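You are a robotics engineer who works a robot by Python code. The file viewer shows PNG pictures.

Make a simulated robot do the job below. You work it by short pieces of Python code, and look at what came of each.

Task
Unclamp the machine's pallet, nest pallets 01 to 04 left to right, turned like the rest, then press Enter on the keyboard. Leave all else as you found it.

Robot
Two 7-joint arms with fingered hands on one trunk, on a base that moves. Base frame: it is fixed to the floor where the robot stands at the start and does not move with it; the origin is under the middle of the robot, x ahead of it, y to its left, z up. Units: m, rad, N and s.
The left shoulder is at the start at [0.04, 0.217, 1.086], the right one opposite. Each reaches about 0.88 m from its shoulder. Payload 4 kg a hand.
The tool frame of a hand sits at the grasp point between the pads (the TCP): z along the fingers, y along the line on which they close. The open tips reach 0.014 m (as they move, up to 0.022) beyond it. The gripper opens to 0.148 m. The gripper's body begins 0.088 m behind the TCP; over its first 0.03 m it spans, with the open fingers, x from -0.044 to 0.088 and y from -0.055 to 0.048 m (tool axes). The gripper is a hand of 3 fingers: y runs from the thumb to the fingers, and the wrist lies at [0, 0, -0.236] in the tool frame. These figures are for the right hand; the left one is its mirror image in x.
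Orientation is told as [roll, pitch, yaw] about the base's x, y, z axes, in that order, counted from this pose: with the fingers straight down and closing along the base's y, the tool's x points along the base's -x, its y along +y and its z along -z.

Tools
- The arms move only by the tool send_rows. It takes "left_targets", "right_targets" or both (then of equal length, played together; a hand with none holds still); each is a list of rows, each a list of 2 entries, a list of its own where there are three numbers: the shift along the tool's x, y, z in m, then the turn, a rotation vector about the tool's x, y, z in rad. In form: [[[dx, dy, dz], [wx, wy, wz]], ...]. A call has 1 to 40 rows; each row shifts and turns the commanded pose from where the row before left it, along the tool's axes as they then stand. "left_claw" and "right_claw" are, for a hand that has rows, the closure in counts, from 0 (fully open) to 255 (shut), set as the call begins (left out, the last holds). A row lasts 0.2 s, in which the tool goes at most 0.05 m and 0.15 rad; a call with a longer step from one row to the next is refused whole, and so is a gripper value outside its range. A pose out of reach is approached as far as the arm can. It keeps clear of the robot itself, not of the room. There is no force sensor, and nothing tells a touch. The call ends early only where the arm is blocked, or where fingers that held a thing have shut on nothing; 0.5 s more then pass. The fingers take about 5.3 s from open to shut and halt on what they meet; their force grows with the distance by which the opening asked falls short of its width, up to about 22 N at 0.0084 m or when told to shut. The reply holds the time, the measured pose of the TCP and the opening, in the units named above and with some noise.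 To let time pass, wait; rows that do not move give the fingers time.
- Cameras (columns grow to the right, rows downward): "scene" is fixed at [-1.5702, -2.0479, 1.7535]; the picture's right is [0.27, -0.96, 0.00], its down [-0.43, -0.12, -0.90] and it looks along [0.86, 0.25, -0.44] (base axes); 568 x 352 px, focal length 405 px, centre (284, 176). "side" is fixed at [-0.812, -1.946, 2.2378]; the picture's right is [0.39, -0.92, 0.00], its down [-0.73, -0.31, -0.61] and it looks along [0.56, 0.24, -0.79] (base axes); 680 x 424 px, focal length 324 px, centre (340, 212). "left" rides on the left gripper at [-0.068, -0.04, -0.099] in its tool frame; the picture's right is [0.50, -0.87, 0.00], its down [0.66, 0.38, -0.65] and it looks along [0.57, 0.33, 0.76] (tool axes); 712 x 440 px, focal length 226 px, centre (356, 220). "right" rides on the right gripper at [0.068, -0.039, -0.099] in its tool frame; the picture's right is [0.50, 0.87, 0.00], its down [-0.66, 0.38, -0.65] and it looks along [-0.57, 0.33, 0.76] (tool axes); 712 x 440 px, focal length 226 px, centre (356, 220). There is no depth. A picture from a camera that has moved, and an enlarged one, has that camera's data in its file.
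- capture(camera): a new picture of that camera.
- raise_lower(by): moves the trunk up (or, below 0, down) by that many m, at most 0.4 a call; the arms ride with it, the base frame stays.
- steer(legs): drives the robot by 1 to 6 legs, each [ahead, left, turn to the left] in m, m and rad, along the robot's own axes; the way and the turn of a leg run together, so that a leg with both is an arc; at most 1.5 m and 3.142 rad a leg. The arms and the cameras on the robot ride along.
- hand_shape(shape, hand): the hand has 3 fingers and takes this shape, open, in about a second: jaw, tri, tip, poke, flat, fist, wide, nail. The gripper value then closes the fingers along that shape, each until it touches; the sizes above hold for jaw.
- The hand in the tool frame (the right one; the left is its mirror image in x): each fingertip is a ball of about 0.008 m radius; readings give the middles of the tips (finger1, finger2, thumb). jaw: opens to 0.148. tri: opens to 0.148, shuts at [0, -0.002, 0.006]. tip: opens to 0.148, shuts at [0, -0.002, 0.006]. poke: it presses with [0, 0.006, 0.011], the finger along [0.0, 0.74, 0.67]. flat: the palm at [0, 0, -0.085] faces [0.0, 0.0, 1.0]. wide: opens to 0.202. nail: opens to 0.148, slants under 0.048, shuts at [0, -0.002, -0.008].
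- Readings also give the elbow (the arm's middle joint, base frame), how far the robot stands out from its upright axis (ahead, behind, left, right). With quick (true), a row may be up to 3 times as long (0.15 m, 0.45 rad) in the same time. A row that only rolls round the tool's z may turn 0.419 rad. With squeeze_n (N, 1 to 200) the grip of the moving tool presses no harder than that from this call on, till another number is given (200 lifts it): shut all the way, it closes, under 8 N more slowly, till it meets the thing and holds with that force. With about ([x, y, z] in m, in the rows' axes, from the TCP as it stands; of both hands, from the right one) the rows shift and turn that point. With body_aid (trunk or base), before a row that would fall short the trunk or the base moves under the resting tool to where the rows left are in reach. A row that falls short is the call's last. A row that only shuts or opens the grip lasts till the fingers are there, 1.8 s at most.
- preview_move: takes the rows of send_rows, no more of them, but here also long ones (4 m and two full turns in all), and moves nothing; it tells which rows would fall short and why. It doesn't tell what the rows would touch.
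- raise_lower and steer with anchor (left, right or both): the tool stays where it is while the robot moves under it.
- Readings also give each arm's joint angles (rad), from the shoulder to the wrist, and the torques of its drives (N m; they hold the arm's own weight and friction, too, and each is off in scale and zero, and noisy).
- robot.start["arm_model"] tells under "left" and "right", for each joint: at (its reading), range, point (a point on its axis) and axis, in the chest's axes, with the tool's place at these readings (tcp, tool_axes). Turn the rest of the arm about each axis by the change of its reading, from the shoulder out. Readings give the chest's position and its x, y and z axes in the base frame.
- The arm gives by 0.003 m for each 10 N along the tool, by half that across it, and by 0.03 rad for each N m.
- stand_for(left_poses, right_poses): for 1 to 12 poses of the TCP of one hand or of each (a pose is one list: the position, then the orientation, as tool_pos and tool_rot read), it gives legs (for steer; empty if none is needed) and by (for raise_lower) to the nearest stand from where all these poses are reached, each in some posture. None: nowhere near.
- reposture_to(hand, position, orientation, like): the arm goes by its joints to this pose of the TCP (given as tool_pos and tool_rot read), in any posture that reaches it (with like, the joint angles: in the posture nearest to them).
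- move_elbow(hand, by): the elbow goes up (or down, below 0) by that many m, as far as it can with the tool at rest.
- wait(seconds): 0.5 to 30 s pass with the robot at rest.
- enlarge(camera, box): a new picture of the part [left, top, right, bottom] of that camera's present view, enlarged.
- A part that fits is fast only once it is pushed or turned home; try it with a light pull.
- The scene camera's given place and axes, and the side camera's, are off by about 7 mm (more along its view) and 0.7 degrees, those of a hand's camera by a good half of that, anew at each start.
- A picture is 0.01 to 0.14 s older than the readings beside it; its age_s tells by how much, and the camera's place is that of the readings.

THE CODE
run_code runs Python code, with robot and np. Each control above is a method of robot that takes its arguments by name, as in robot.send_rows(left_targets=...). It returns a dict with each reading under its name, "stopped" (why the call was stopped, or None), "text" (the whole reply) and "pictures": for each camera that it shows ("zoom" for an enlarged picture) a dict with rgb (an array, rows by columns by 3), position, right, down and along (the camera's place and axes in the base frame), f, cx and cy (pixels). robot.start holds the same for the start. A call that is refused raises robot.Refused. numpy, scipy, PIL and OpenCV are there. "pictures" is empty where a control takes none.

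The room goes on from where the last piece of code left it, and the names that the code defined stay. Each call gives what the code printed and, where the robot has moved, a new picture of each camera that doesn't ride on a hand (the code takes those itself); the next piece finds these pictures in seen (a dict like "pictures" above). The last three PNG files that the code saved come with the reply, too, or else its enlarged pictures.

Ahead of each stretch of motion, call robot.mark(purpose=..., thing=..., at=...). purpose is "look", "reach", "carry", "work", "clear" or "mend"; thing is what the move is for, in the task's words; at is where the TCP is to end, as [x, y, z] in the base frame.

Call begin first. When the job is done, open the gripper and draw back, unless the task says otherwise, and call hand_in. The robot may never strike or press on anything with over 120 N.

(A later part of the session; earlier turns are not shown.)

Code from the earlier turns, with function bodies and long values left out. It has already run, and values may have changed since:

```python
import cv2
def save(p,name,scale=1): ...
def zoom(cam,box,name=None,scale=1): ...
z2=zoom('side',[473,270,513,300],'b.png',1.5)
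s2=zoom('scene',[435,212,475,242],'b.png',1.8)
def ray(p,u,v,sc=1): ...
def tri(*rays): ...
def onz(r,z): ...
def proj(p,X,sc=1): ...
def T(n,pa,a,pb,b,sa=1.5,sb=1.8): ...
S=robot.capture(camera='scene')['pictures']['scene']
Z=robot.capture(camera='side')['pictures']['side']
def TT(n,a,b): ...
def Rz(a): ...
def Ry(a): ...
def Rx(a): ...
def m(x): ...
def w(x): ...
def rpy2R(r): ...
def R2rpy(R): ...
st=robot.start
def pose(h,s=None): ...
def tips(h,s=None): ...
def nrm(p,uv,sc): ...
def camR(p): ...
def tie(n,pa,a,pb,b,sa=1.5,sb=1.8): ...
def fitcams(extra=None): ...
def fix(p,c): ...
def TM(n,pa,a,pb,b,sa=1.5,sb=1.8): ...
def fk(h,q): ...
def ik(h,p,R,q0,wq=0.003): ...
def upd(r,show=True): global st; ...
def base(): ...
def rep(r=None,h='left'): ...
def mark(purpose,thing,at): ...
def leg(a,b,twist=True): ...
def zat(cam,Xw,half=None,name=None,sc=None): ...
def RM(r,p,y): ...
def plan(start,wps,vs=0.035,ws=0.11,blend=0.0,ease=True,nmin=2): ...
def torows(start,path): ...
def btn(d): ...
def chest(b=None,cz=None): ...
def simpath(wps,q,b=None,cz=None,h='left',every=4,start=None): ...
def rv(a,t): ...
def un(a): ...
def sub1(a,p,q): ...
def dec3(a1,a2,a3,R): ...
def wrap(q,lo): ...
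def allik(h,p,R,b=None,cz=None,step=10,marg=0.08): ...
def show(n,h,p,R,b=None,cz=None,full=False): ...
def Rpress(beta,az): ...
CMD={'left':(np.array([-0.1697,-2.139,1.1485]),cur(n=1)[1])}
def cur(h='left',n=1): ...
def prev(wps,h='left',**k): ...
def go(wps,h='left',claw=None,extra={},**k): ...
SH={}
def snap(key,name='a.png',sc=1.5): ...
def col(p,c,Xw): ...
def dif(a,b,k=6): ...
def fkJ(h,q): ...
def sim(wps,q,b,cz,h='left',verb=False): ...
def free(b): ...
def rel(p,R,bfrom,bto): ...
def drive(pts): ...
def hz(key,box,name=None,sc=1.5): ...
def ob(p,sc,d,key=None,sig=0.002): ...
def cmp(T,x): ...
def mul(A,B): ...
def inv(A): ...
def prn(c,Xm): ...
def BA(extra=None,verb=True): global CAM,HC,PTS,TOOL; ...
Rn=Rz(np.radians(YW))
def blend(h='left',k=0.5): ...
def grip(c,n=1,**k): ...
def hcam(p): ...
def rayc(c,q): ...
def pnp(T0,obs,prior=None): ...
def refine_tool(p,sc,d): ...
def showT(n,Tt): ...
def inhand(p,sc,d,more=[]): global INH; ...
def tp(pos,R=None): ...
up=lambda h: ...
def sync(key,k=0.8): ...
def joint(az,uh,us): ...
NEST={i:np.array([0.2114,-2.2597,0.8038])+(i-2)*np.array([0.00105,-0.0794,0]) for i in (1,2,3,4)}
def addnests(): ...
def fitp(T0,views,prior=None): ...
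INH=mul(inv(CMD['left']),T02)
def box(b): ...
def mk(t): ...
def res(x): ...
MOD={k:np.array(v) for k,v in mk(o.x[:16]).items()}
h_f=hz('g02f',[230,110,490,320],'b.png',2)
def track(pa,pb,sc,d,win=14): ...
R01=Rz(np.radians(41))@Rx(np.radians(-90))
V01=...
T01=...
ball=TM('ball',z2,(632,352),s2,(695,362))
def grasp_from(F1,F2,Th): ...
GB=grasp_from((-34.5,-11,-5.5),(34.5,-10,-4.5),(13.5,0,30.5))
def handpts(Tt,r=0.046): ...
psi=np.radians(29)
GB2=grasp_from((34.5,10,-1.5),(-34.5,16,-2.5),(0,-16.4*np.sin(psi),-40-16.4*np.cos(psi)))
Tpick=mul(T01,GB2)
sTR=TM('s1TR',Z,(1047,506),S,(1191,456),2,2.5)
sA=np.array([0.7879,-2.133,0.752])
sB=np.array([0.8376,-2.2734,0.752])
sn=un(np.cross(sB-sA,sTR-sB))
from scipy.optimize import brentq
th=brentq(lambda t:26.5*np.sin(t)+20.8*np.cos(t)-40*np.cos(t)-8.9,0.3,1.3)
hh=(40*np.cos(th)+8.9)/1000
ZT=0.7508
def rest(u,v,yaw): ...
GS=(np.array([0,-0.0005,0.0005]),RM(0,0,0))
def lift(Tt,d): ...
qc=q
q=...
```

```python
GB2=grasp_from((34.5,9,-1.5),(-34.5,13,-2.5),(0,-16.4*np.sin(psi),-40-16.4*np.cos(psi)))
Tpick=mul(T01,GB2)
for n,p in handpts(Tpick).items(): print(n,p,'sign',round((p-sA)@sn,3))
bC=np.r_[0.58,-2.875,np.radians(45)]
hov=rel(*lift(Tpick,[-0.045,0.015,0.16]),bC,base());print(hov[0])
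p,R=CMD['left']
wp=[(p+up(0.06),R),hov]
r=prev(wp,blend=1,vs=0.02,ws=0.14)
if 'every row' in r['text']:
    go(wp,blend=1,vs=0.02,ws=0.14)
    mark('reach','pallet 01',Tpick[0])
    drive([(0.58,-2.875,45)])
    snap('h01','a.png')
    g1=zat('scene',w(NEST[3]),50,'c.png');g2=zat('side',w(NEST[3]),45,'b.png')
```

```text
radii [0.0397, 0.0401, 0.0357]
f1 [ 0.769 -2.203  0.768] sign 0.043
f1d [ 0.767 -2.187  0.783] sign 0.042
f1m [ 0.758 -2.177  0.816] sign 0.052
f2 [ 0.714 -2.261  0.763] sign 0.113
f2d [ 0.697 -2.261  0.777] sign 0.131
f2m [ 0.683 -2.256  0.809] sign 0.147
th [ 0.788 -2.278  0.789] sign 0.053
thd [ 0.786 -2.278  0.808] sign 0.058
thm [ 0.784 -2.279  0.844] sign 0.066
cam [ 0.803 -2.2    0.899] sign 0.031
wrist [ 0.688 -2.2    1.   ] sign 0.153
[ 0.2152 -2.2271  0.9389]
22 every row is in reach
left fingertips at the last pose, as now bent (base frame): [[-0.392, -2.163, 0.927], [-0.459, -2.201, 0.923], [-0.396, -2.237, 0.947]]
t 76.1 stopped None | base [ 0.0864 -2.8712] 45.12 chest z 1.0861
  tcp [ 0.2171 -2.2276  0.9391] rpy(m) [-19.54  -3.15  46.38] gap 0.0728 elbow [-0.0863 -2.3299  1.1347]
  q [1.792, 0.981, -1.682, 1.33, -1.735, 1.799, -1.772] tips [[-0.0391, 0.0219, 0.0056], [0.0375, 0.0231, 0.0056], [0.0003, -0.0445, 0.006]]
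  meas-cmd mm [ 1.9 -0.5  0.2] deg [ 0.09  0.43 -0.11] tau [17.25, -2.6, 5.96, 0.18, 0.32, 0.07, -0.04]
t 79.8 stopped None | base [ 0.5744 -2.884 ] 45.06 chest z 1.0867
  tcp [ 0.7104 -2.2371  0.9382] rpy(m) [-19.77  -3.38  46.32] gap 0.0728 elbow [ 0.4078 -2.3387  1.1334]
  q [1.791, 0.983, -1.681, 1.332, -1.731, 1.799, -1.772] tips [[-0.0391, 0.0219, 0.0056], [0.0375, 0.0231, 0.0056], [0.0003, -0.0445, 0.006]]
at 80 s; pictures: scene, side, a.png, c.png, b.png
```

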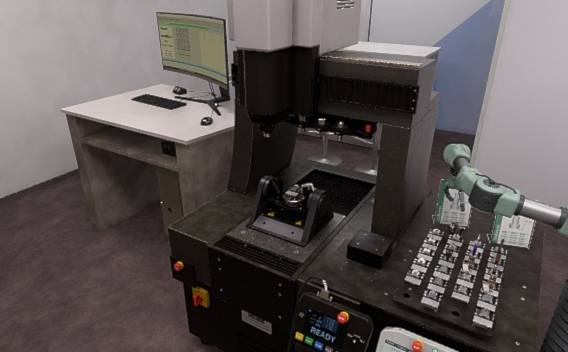

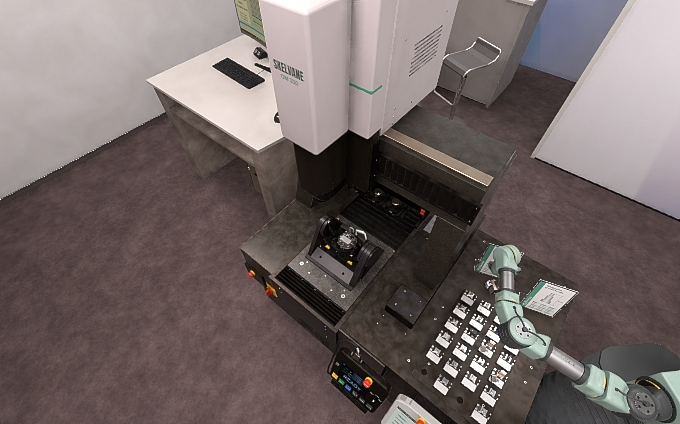

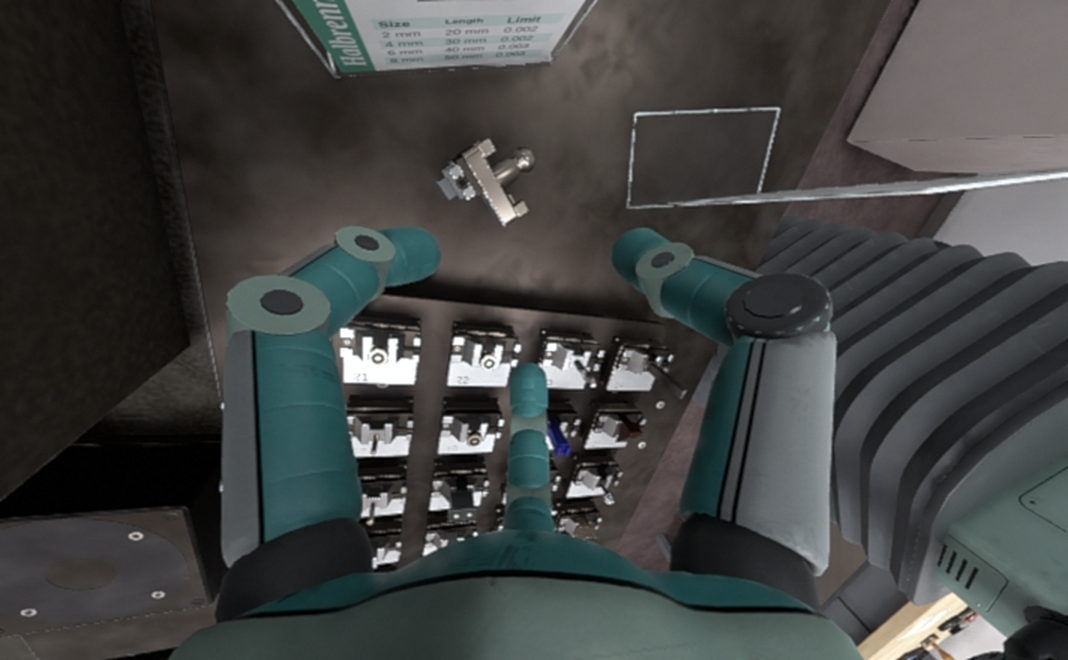

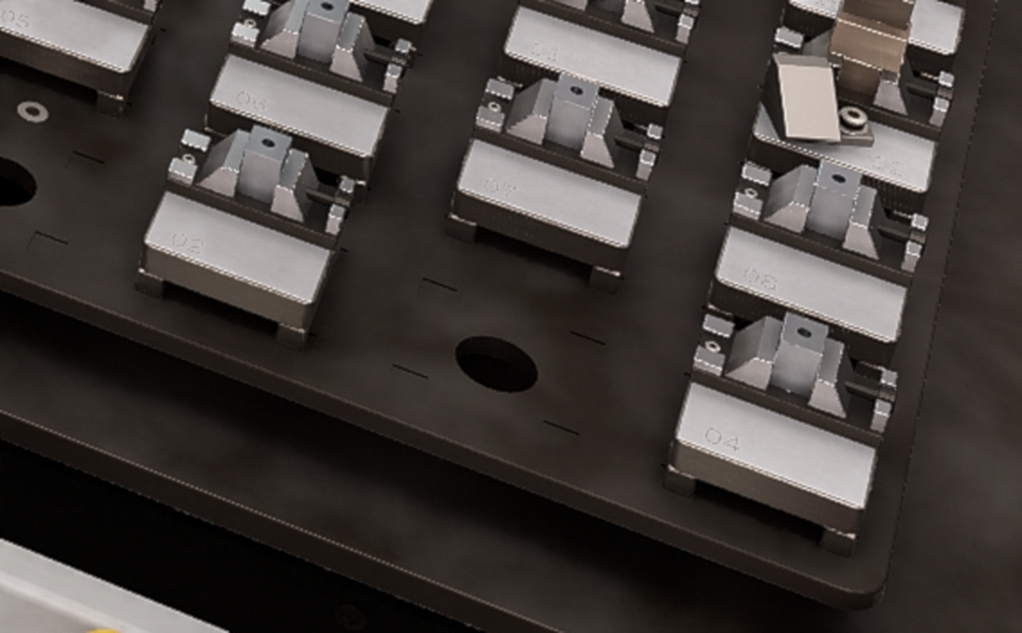

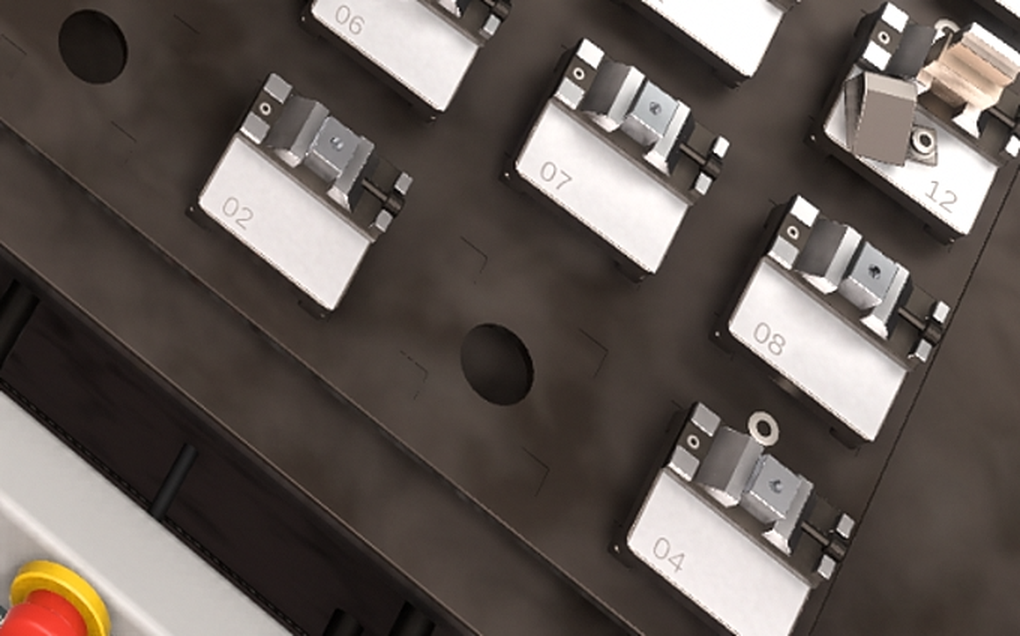

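```python
def boxe(x0,x1,y0,y1,z0,z1):
    c=np.array([[x,y,z] for x in (x0,x1) for y in (y0,y1) for z in (z0,z1)])/1000
    return [(c[i],c[j]) for i in range(8) for j in range(i+1,8) if bin(i^j).count('1')==1]
EDG=boxe(-26.7,26.7,-26.7,26.7,-12,0)+boxe(6.6,20.4,-5.6,5.6,16,22.9)
for sx in (1,-1):
    for sy in (1,-1): EDG+=boxe(sx*18.3,sx*26.3,sy*18.3,sy*26.3,-20.8,-12)
MOD['ball']=np.array([0,0,-0.040])
def px(p,c,Xm,sc): return (prn(c,Xm)*p['f']+[p['cx'],p['cy']])*sc
def overlay(p,c,Tp,name,sc=2,tipsm=None):
    im=np.ascontiguousarray(cv2.resize(p['rgb'],None,fx=sc,fy=sc,interpolation=cv2.INTER_CUBIC))
    I=lambda Xm:tuple(int(round(t*8-4)) for t in px(p,c,Xm,sc))
    for a,b in EDG: cv2.line(im,I(Tp[0]+Tp[1]@a),I(Tp[0]+Tp[1]@b),(255,40,40),1,cv2.LINE_AA,3)
    for Xm,rr in [(Tp[0]+Tp[1]@MOD['ball'],.0089)]+[(t,.008) for t in (tipsm if tipsm is not None else [])]:
        cv2.circle(im,I(Xm),int(8*rr*p['f']*sc/((Xm-c[0])@c[1][:,2])),(255,255,0),1,cv2.LINE_AA,3)
    save(im,name)
h_a=hz('h01',[265,75,385,160]);overlay(h_a,hcam(h_a),T01,'a.png',1.5)
print('sign corners',px(SH['h01'],hcam(h_a),np.array([sA,sB]),1.5))
pre=lift(Tpick,-Tpick[1][:,2]*0.055)
r=go([pre],vs=0.015,claw=124)
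snap('p01',None);h_b=hz('p01',[250,90,450,230]);save(h_b,'b.png',2);overlay(h_b,hcam(h_b),T01,'c.png',2)
```

```text
sign corners [[336.3508  76.2073]
 [550.8158  63.1184]]
t 82.2 stopped None | base [ 0.5744 -2.884 ] 45.06 chest z 1.0858
  tcp [ 0.7402 -2.2364  0.8316] rpy(m) [-19.77  -3.38  46.32] gap 0.076 elbow [ 0.4291 -2.3333  1.0799]
  q [1.553, 0.922, -1.646, 1.286, -1.707, 1.553, -1.707] tips [[-0.0402, 0.0228, 0.0059], [0.0402, 0.0232, 0.0057], [-0.0003, -0.0459, 0.0062]]
  meas-cmd mm [ 0.8 -1.   1.1] deg [ 0.1   0.11 -0.06] tau [18.11, -0.84, 6.39, 0.28, 0.22, -0.02, -0.01]
at 82 s; pictures: scene, side, a.png, b.png, c.png
```

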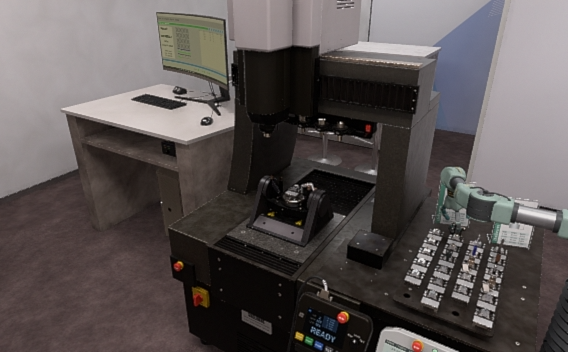

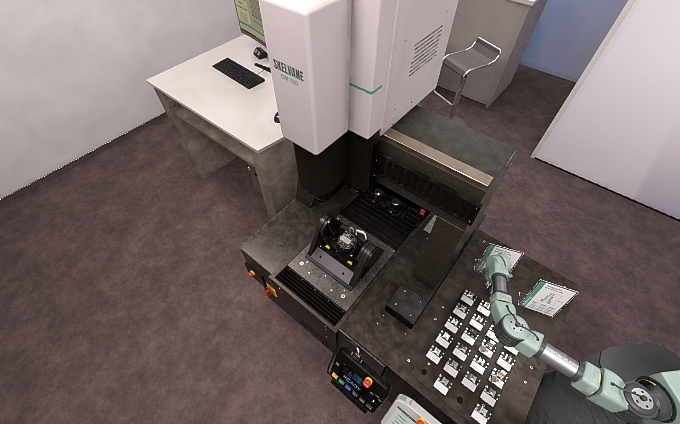

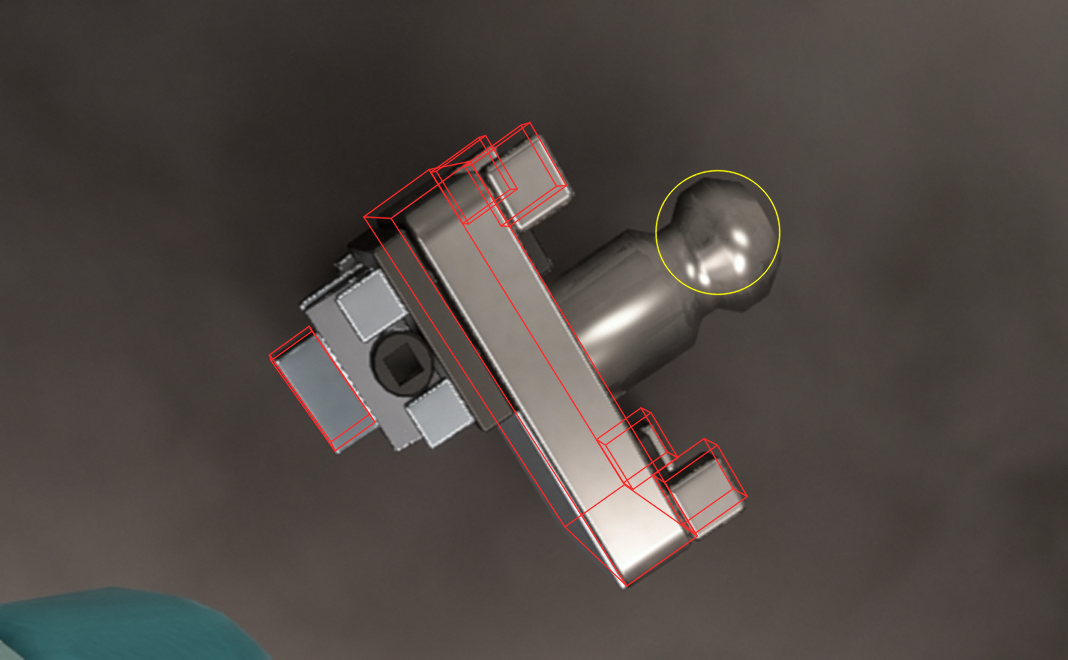

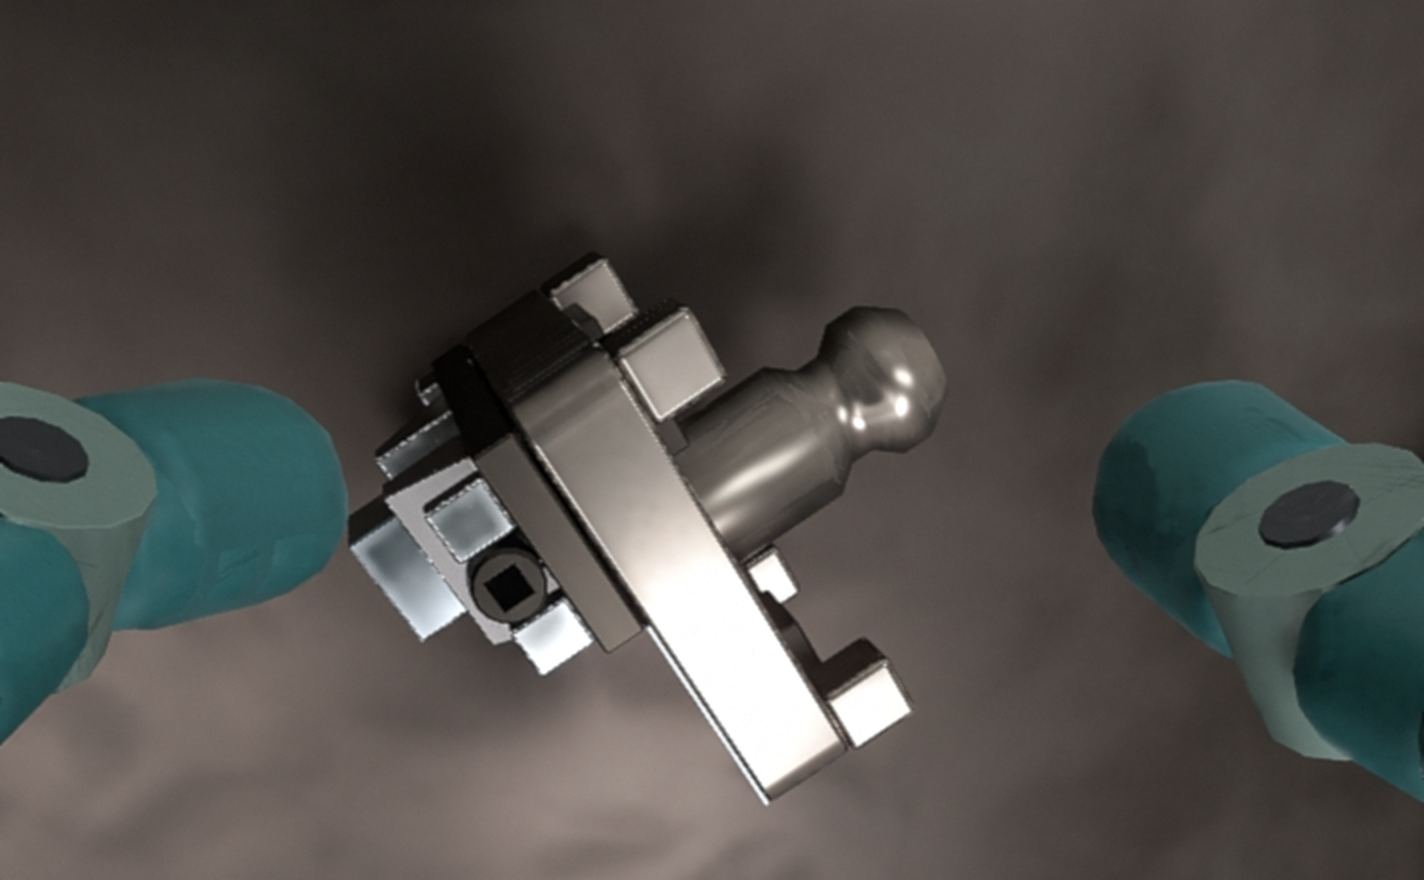

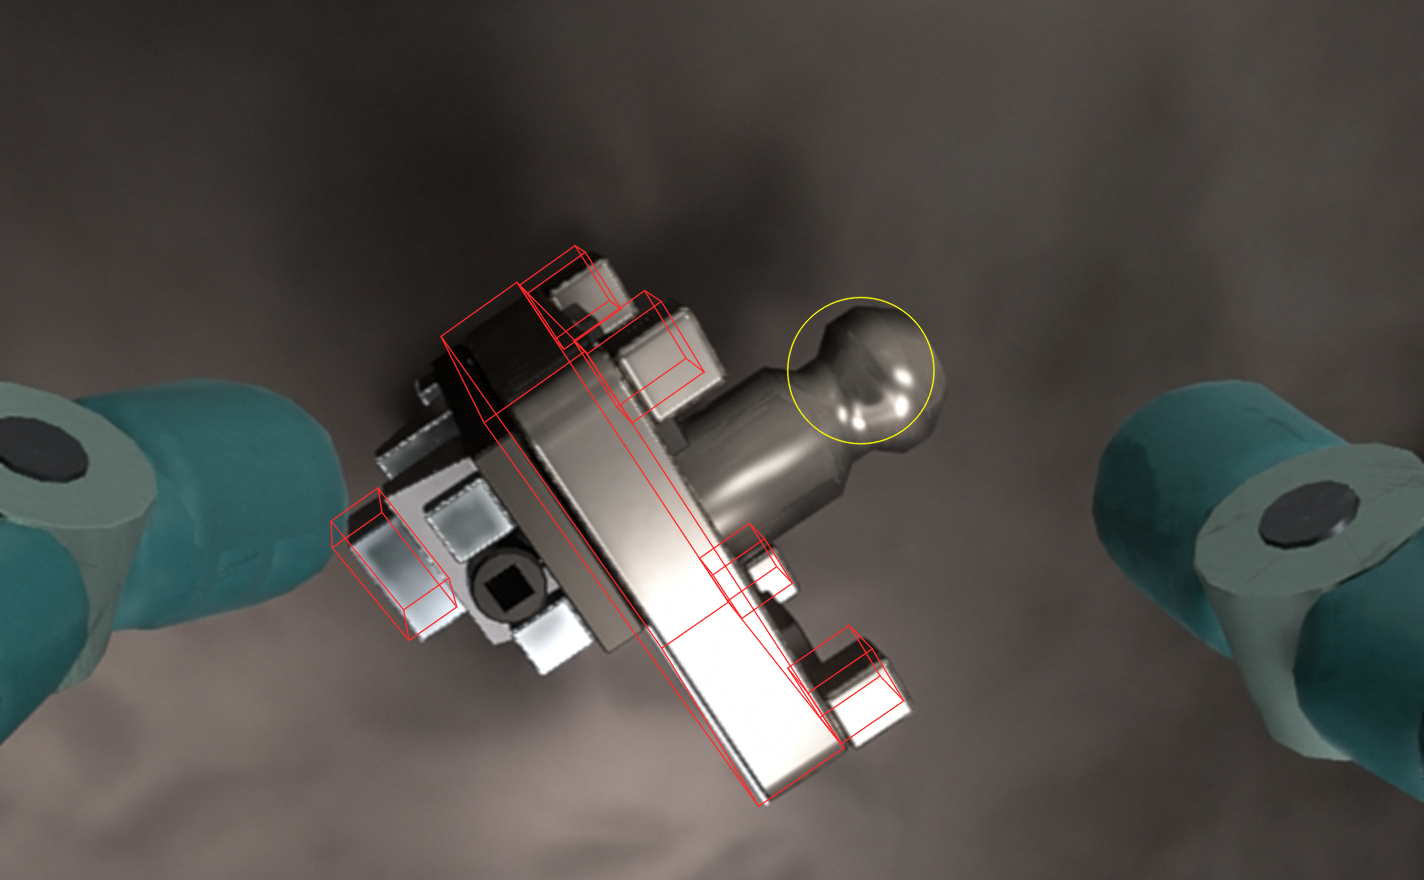

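```python
MOD['fBR']=np.array([22.3,-26.3,-16.6])/1000;MOD['fFR']=np.array([-22.3,-26.3,-16.6])/1000
Da={'fBR':(530,182),'fFR':(708,497),'ball':(723,244),'wBR':(275,362),'wFR':(337,452),'FR':(626,588)}
Db={'fBR':(673,363),'fFR':(871,703),'ball':(878,379),'wBR':(351,547),'wFR':(423,640),'FR':(767,803)}
pr=[.003,.001,.003,.01,.2,.01]
Ta_=fitp(T01,[(h_a,None,1.5,Da)],pr);showT('a',Ta_)
Tb_=fitp(T01,[(h_b,None,2,Db)],pr);showT('b',Tb_)
for n,a,b,c,d_ in [('fBR',(530,182),(673,363),(540,221),(557,213)),('fFR',(708,497),(871,703),(612,405),(686,326)),('knob',(402,364),(508,587),(446,259),(465,240)),('rbs',(371,305),(470,520),(434,231),(453,227)),('rfs',(440,413),(554,636),(458,292),(493,264)),('ball',(723,244),(878,379),(632,352),(695,362))]:
    x,e=tri(rayc(mul(inv(Ta_),hcam(h_a)),nrm(h_a,a,1.5)),rayc(mul(inv(Tb_),hcam(h_b)),nrm(h_b,b,2)),rayc(mul(inv(T01),CAM['side']),nrm(z2,c,1.5)),rayc(mul(inv(T01),CAM['scene']),nrm(s2,d_,1.8)));print(n,x*1000,e)
    if n in ('knob','rbs','rfs'): MOD[n]=x
overlay(h_b,hcam(h_b),Tb_,'a.png',1.5)
g1=zat('scene',w(T01[0]+[0,0,.03]),30,'c.png');g2=zat('side',w(T01[0]+[0.02,0,.06]),40,'b.png')
```

```text
pnp rms 0.27 max 0.82 sd mm [0.3 0.9 0.2] deg [0.5 0.4 0.5]
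a [ 0.7414 -2.2334  0.7775] [-89.87  -0.19  44.29]
  pnp rms 0.34 max 0.73 sd mm [0.3 0.6 0.2] deg [0.4 0.3 0.5]
b [ 0.742  -2.2347  0.7778] [-89.77  -0.02  44.3 ]
fBR [ 21.8116 -25.0393 -17.1535] [0.0005, 0.0004, 0.0005, 0.0004]
fFR [-22.7856 -25.203  -16.6151] [0.0004, 0.0002, 0.0004, 0.0004]
knob [ 13.48   -27.5434   9.2904] [0.0001, 0.0001, 0.0006, 0.0006]
rbs [ 20.7255 -26.2046   8.2737] [0.0003, 0.0004, 0.0002, 0.0005]
rfs [  5.8802 -26.2643   8.4388] [0.0002, 0.0002, 0.0001, 0.0002]
ball [ -0.4496   0.9876 -40.3262] [0.0003, 0.0001, 0.0005, 0.0002]
at 82 s; pictures: a.png, c.png, b.png
```

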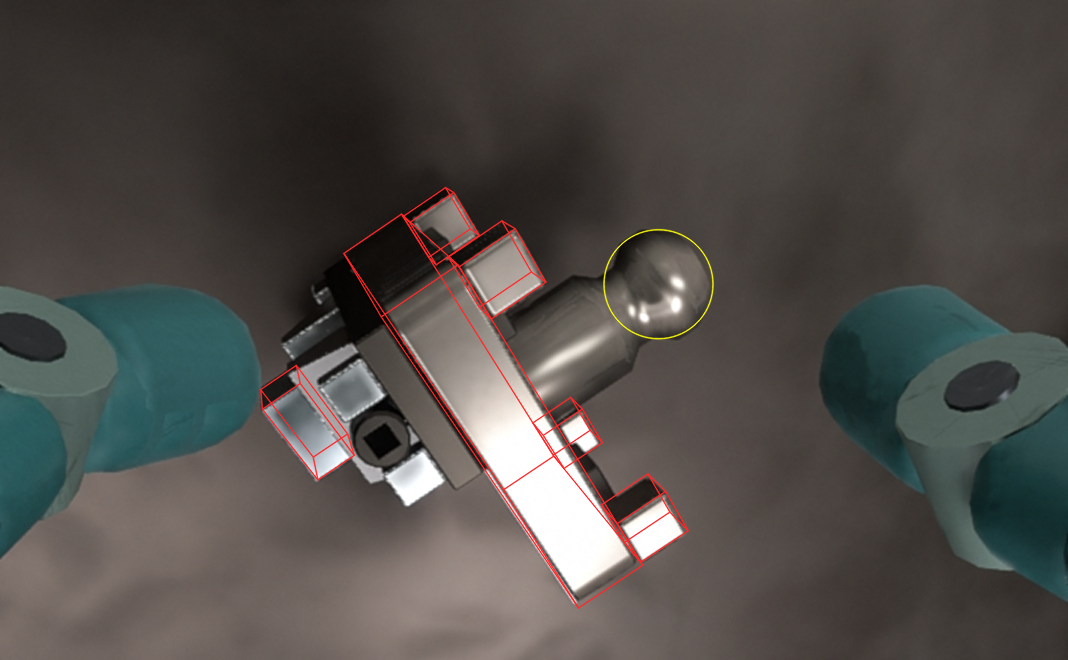

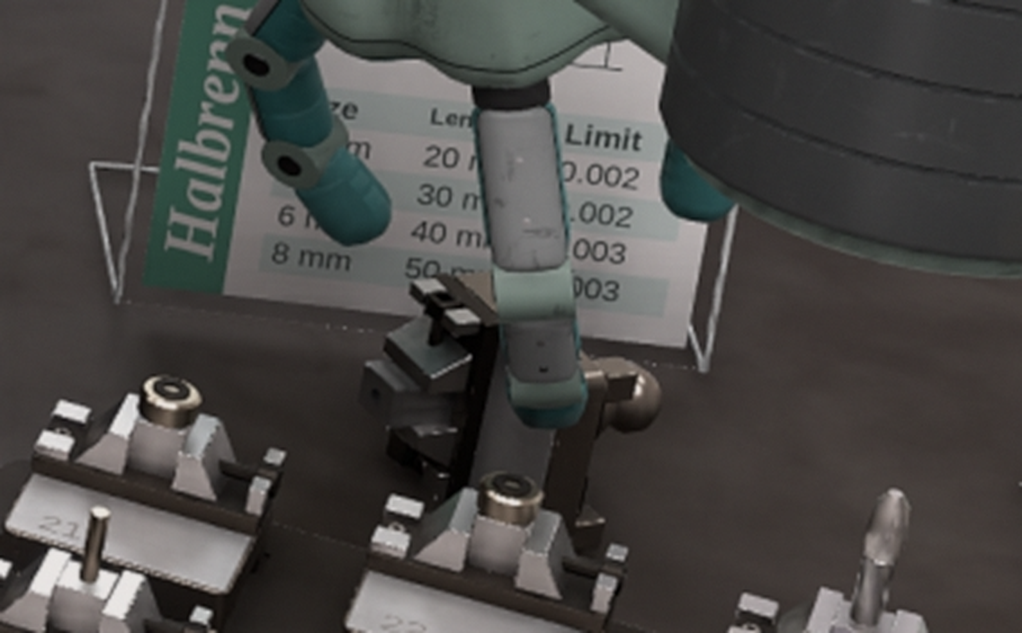

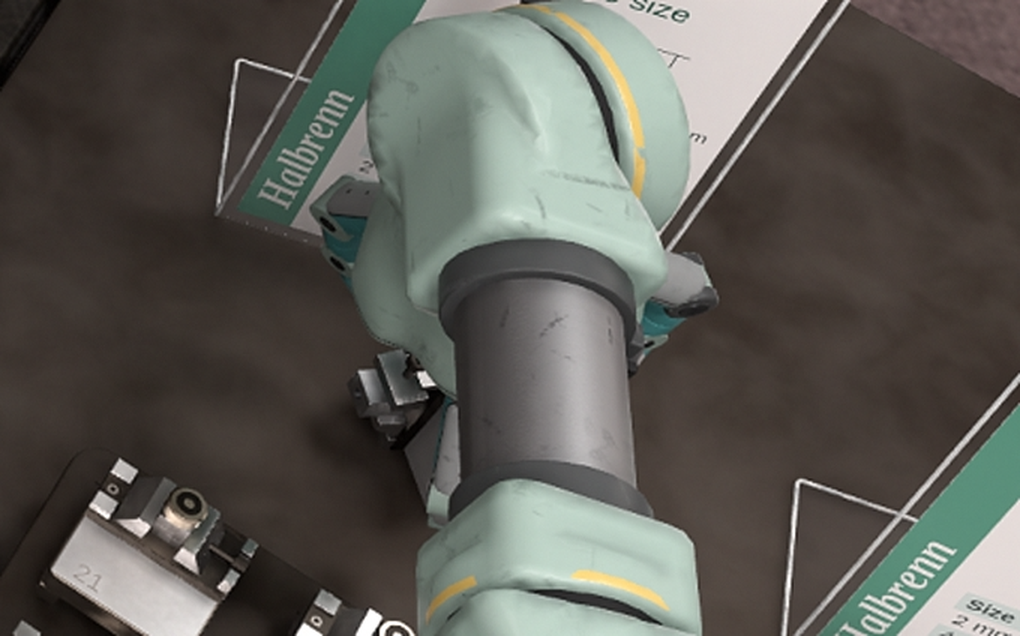

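```python
T01=(np.array([0.7420,-2.2347,0.7773]),Rz(np.radians(44.3))@Rx(np.radians(-90)))
CMD['left']=SH['p01']['tool']
GB2=grasp_from((34.5,9,-3.0),(-34.5,13,-3.3),(0,-16.2*np.sin(psi),-40.5-16.2*np.cos(psi)))
Tpick=mul(T01,GB2)
r=go([lift(Tpick,-Tpick[1][:,2]*0.04),Tpick],vs=0.011,blend=.5)
snap('g01a',None);h_a=hz('g01a',[235,110,475,290]);overlay(h_a,hcam(h_a),T01,'a.png',2,tipsm=[m(t) for t in tips('left')])
g1=zat('scene',w(T01[0]+[0,0,.03]),30);overlay(g1,CAM['scene'],T01,'c.png',1.8,tipsm=[m(t) for t in tips('left')])
```

```text
radii [0.0394, 0.0404, 0.0349]
t 84.1 stopped None | base [ 0.5744 -2.884 ] 45.06 chest z 1.0858
  tcp [ 0.7571 -2.2483  0.7792] rpy(m) [-20.23  -3.09  45.18] gap 0.076 elbow [ 0.4472 -2.3344  1.0526]
  q [1.443, 0.871, -1.63, 1.255, -1.693, 1.447, -1.691] tips [[-0.0402, 0.0228, 0.0059], [0.0402, 0.0232, 0.0057], [-0.0003, -0.0459, 0.0062]]
  meas-cmd mm [1.3 0.7 0.4] deg [-0.14 -0.03  0.21] tau [17.98, 1.75, 5.79, 1.17, 0.28, 0.01, -0.02]
at 84 s; pictures: scene, side, a.png, c.png
```

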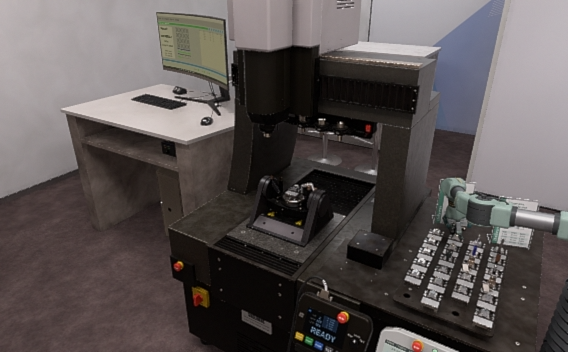

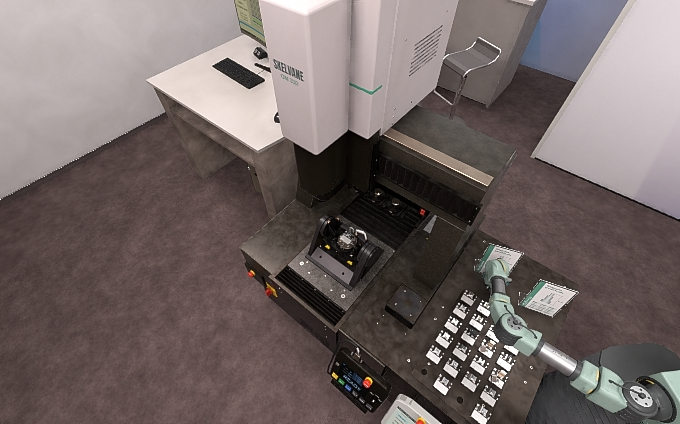

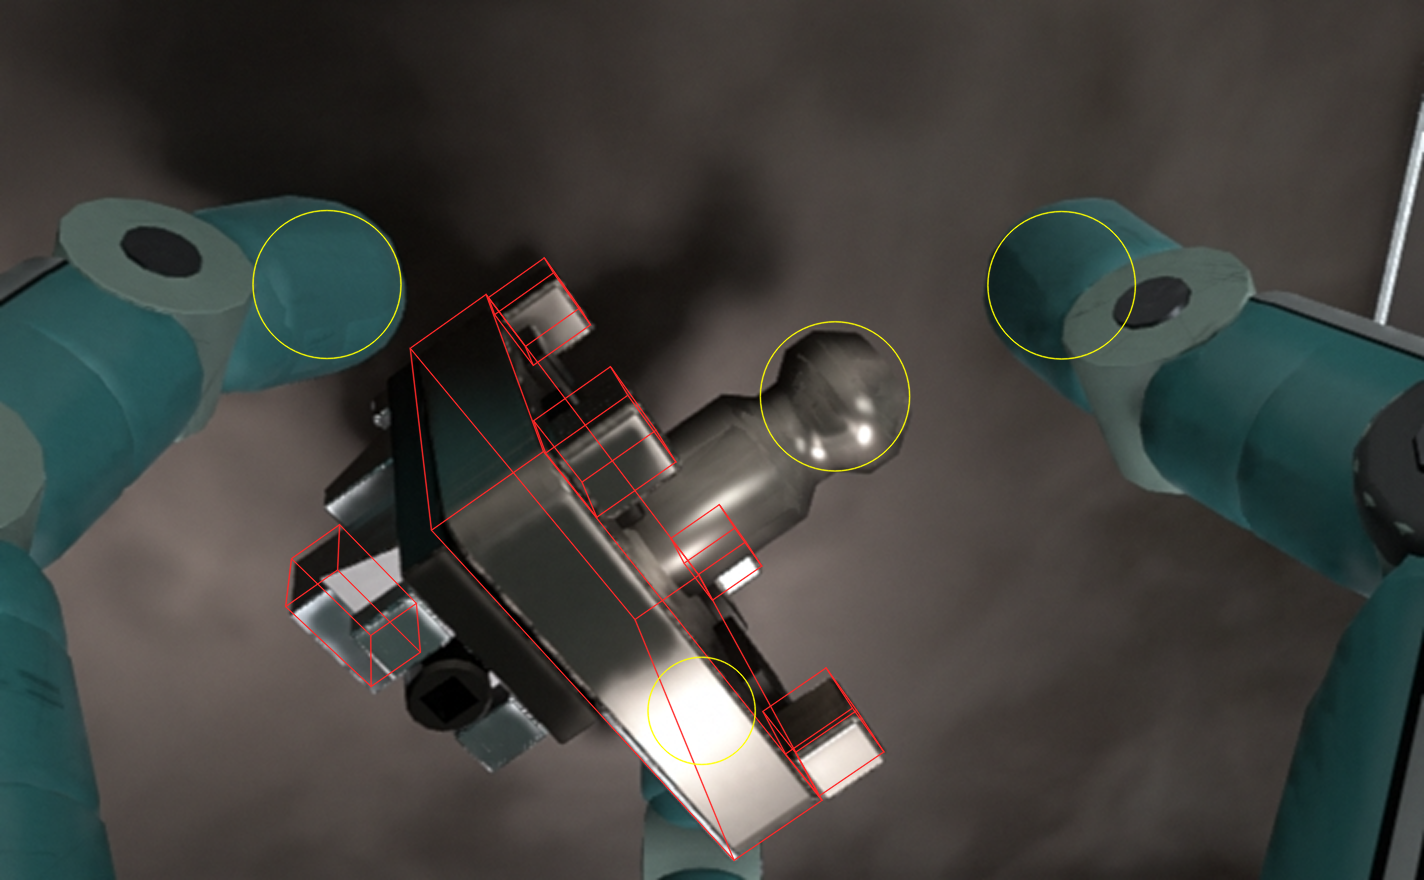

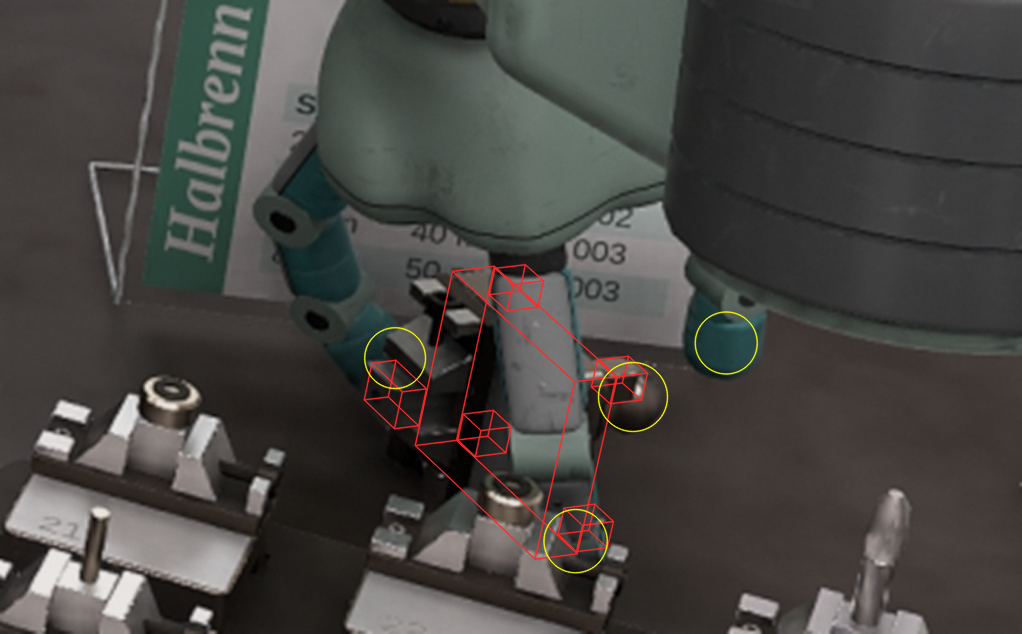

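```python
p,R=CMD['left']
r=go([(p-0.0013*T01[1][:,0],R)],claw=170,nmin=3,ease=False,extra=dict(squeeze_n=13))
t=np.array(st['left_fingertips']);print(np.hypot(t[:,0],t[:,1]))
snap('g01b',None);h_b=hz('g01b',[235,110,475,290]);overlay(h_b,hcam(h_b),T01,'a.png',2,tipsm=[m(t) for t in tips('left')])
print([((m(t)-T01[0])@T01[1]*1000).round(1) for t in tips('left')])
g1=zat('scene',w(T01[0]+[0,0,.03]),30,'c.png')
```

```text
t 85.9 stopped None | base [ 0.5744 -2.884 ] 45.06 chest z 1.0858
  tcp [ 0.756  -2.2481  0.7781] rpy(m) [-20.23  -3.09  45.18] gap 0.0563 elbow [ 0.4437 -2.3345  1.0527]
  q [1.442, 0.876, -1.63, 1.264, -1.693, 1.445, -1.686] tips [[-0.0323, 0.016, 0.0048], [0.0321, 0.0159, 0.0052], [-0.0011, -0.0329, 0.0043]]
  meas-cmd mm [ 1.2  1.8 -0.7] deg [-0.14 -0.03  0.21] tau [18.56, 1.8, 5.5, 0.63, 0.23, 0.28, -0.05]
[0.036  0.0358 0.0329]
[array([33.3,  7.5, -5.5]), array([-31. ,  11.3,  -6.7]), array([  1.9,  -8.2, -51.7])]
at 86 s; pictures: scene, side, a.png, c.png
```

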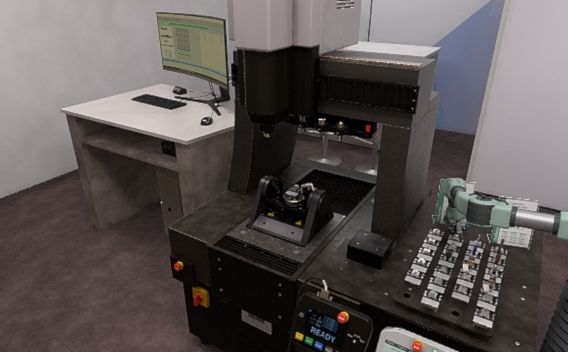

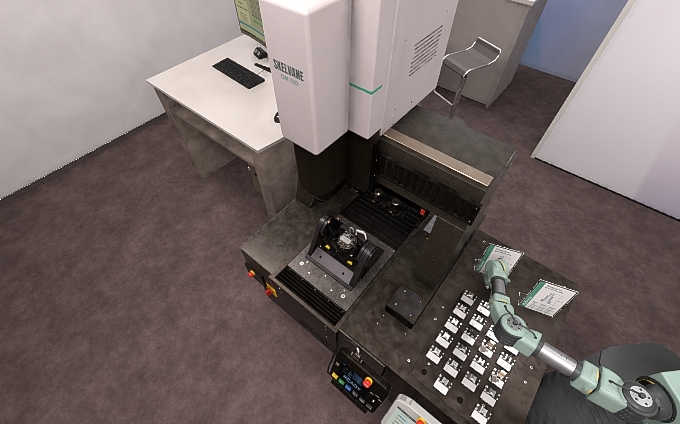

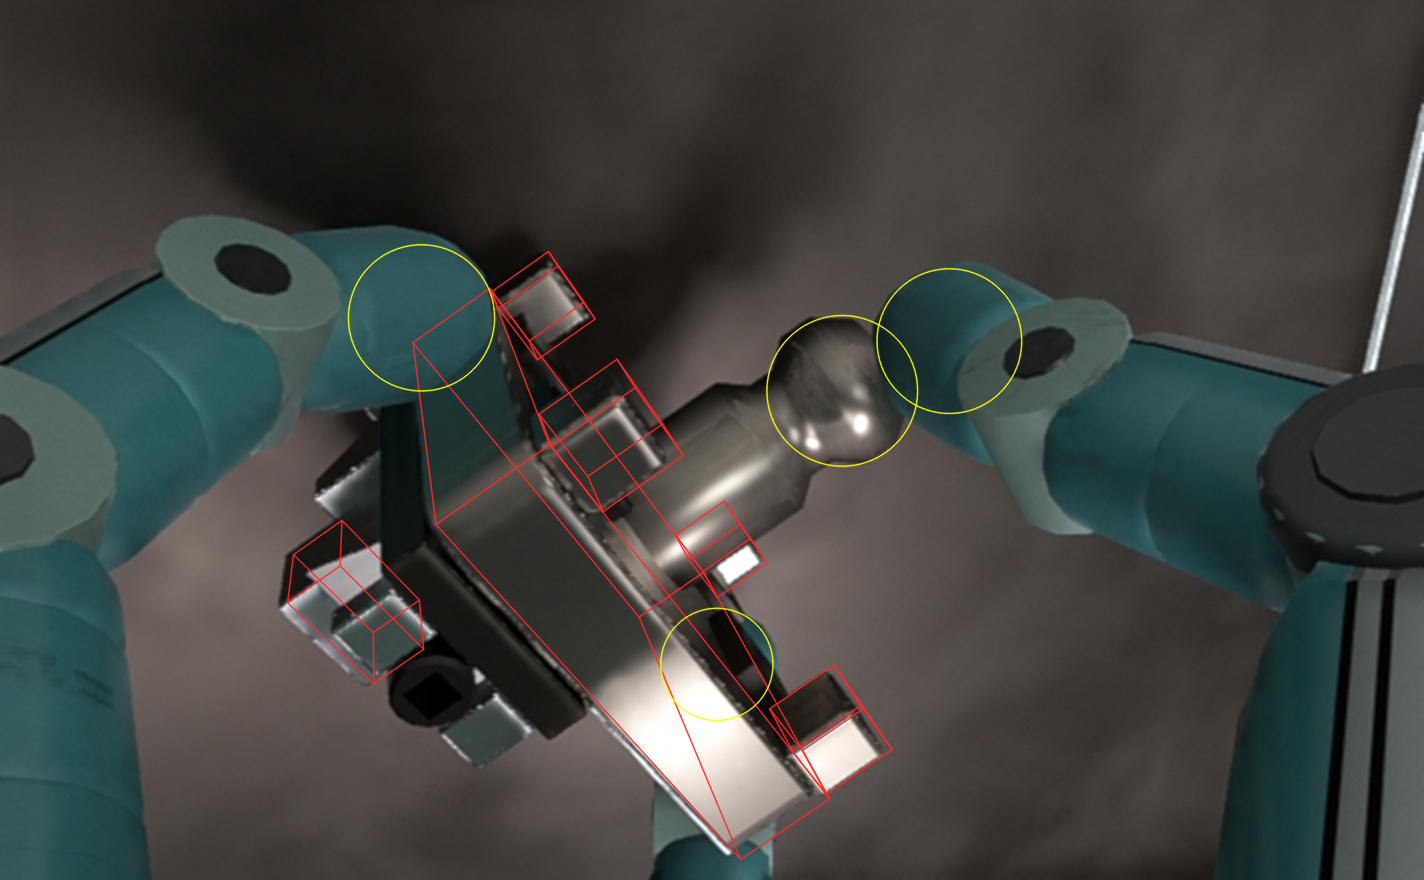

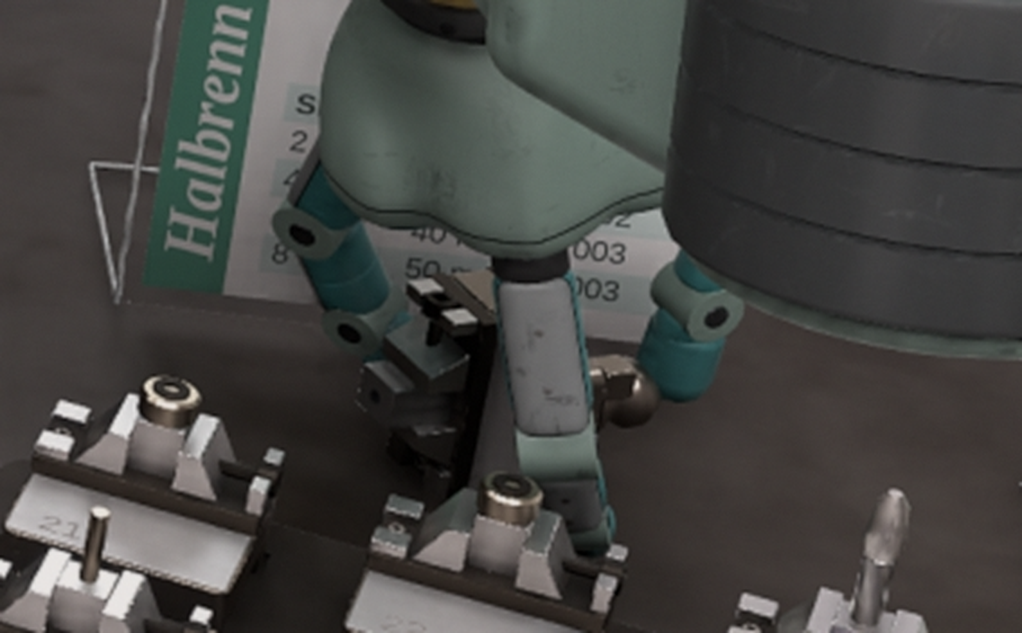

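```python
mark('carry','pallet 01 to the free table by the first nest, to right it',[0.25,-2.03,0.775])
INH=inv(GB2)
p,R=CMD['left']
r=go([(p+[-0.002,0,0.016],R)],vs=0.006,ease=False)
snap('g01c',None);h_c=hz('g01c',[235,110,475,290],'a.png',2)
g1=zat('scene',w(T01[0]+[0,0,.03]),30,'c.png')
```

```text
t 87.1 stopped None | base [ 0.5743 -2.884 ] 45.06 chest z 1.0858
  tcp [ 0.752  -2.2485  0.7952] rpy(m) [-20.34  -3.09  45.18] gap 0.0548 elbow [ 0.4431 -2.3357  1.0614]
  q [1.475, 0.894, -1.632, 1.285, -1.696, 1.478, -1.688] tips [[-0.032, 0.0178, 0.0057], [0.0319, 0.0185, 0.0059], [-0.0003, -0.0302, 0.0038]]
  meas-cmd mm [-0.9  1.3  0.4] deg [-0.22 -0.11  0.21] tau [21.11, 1.12, 6.85, 0.41, 0.54, 0.09, -0.15]
at 87 s; pictures: scene, side, a.png, c.png
```

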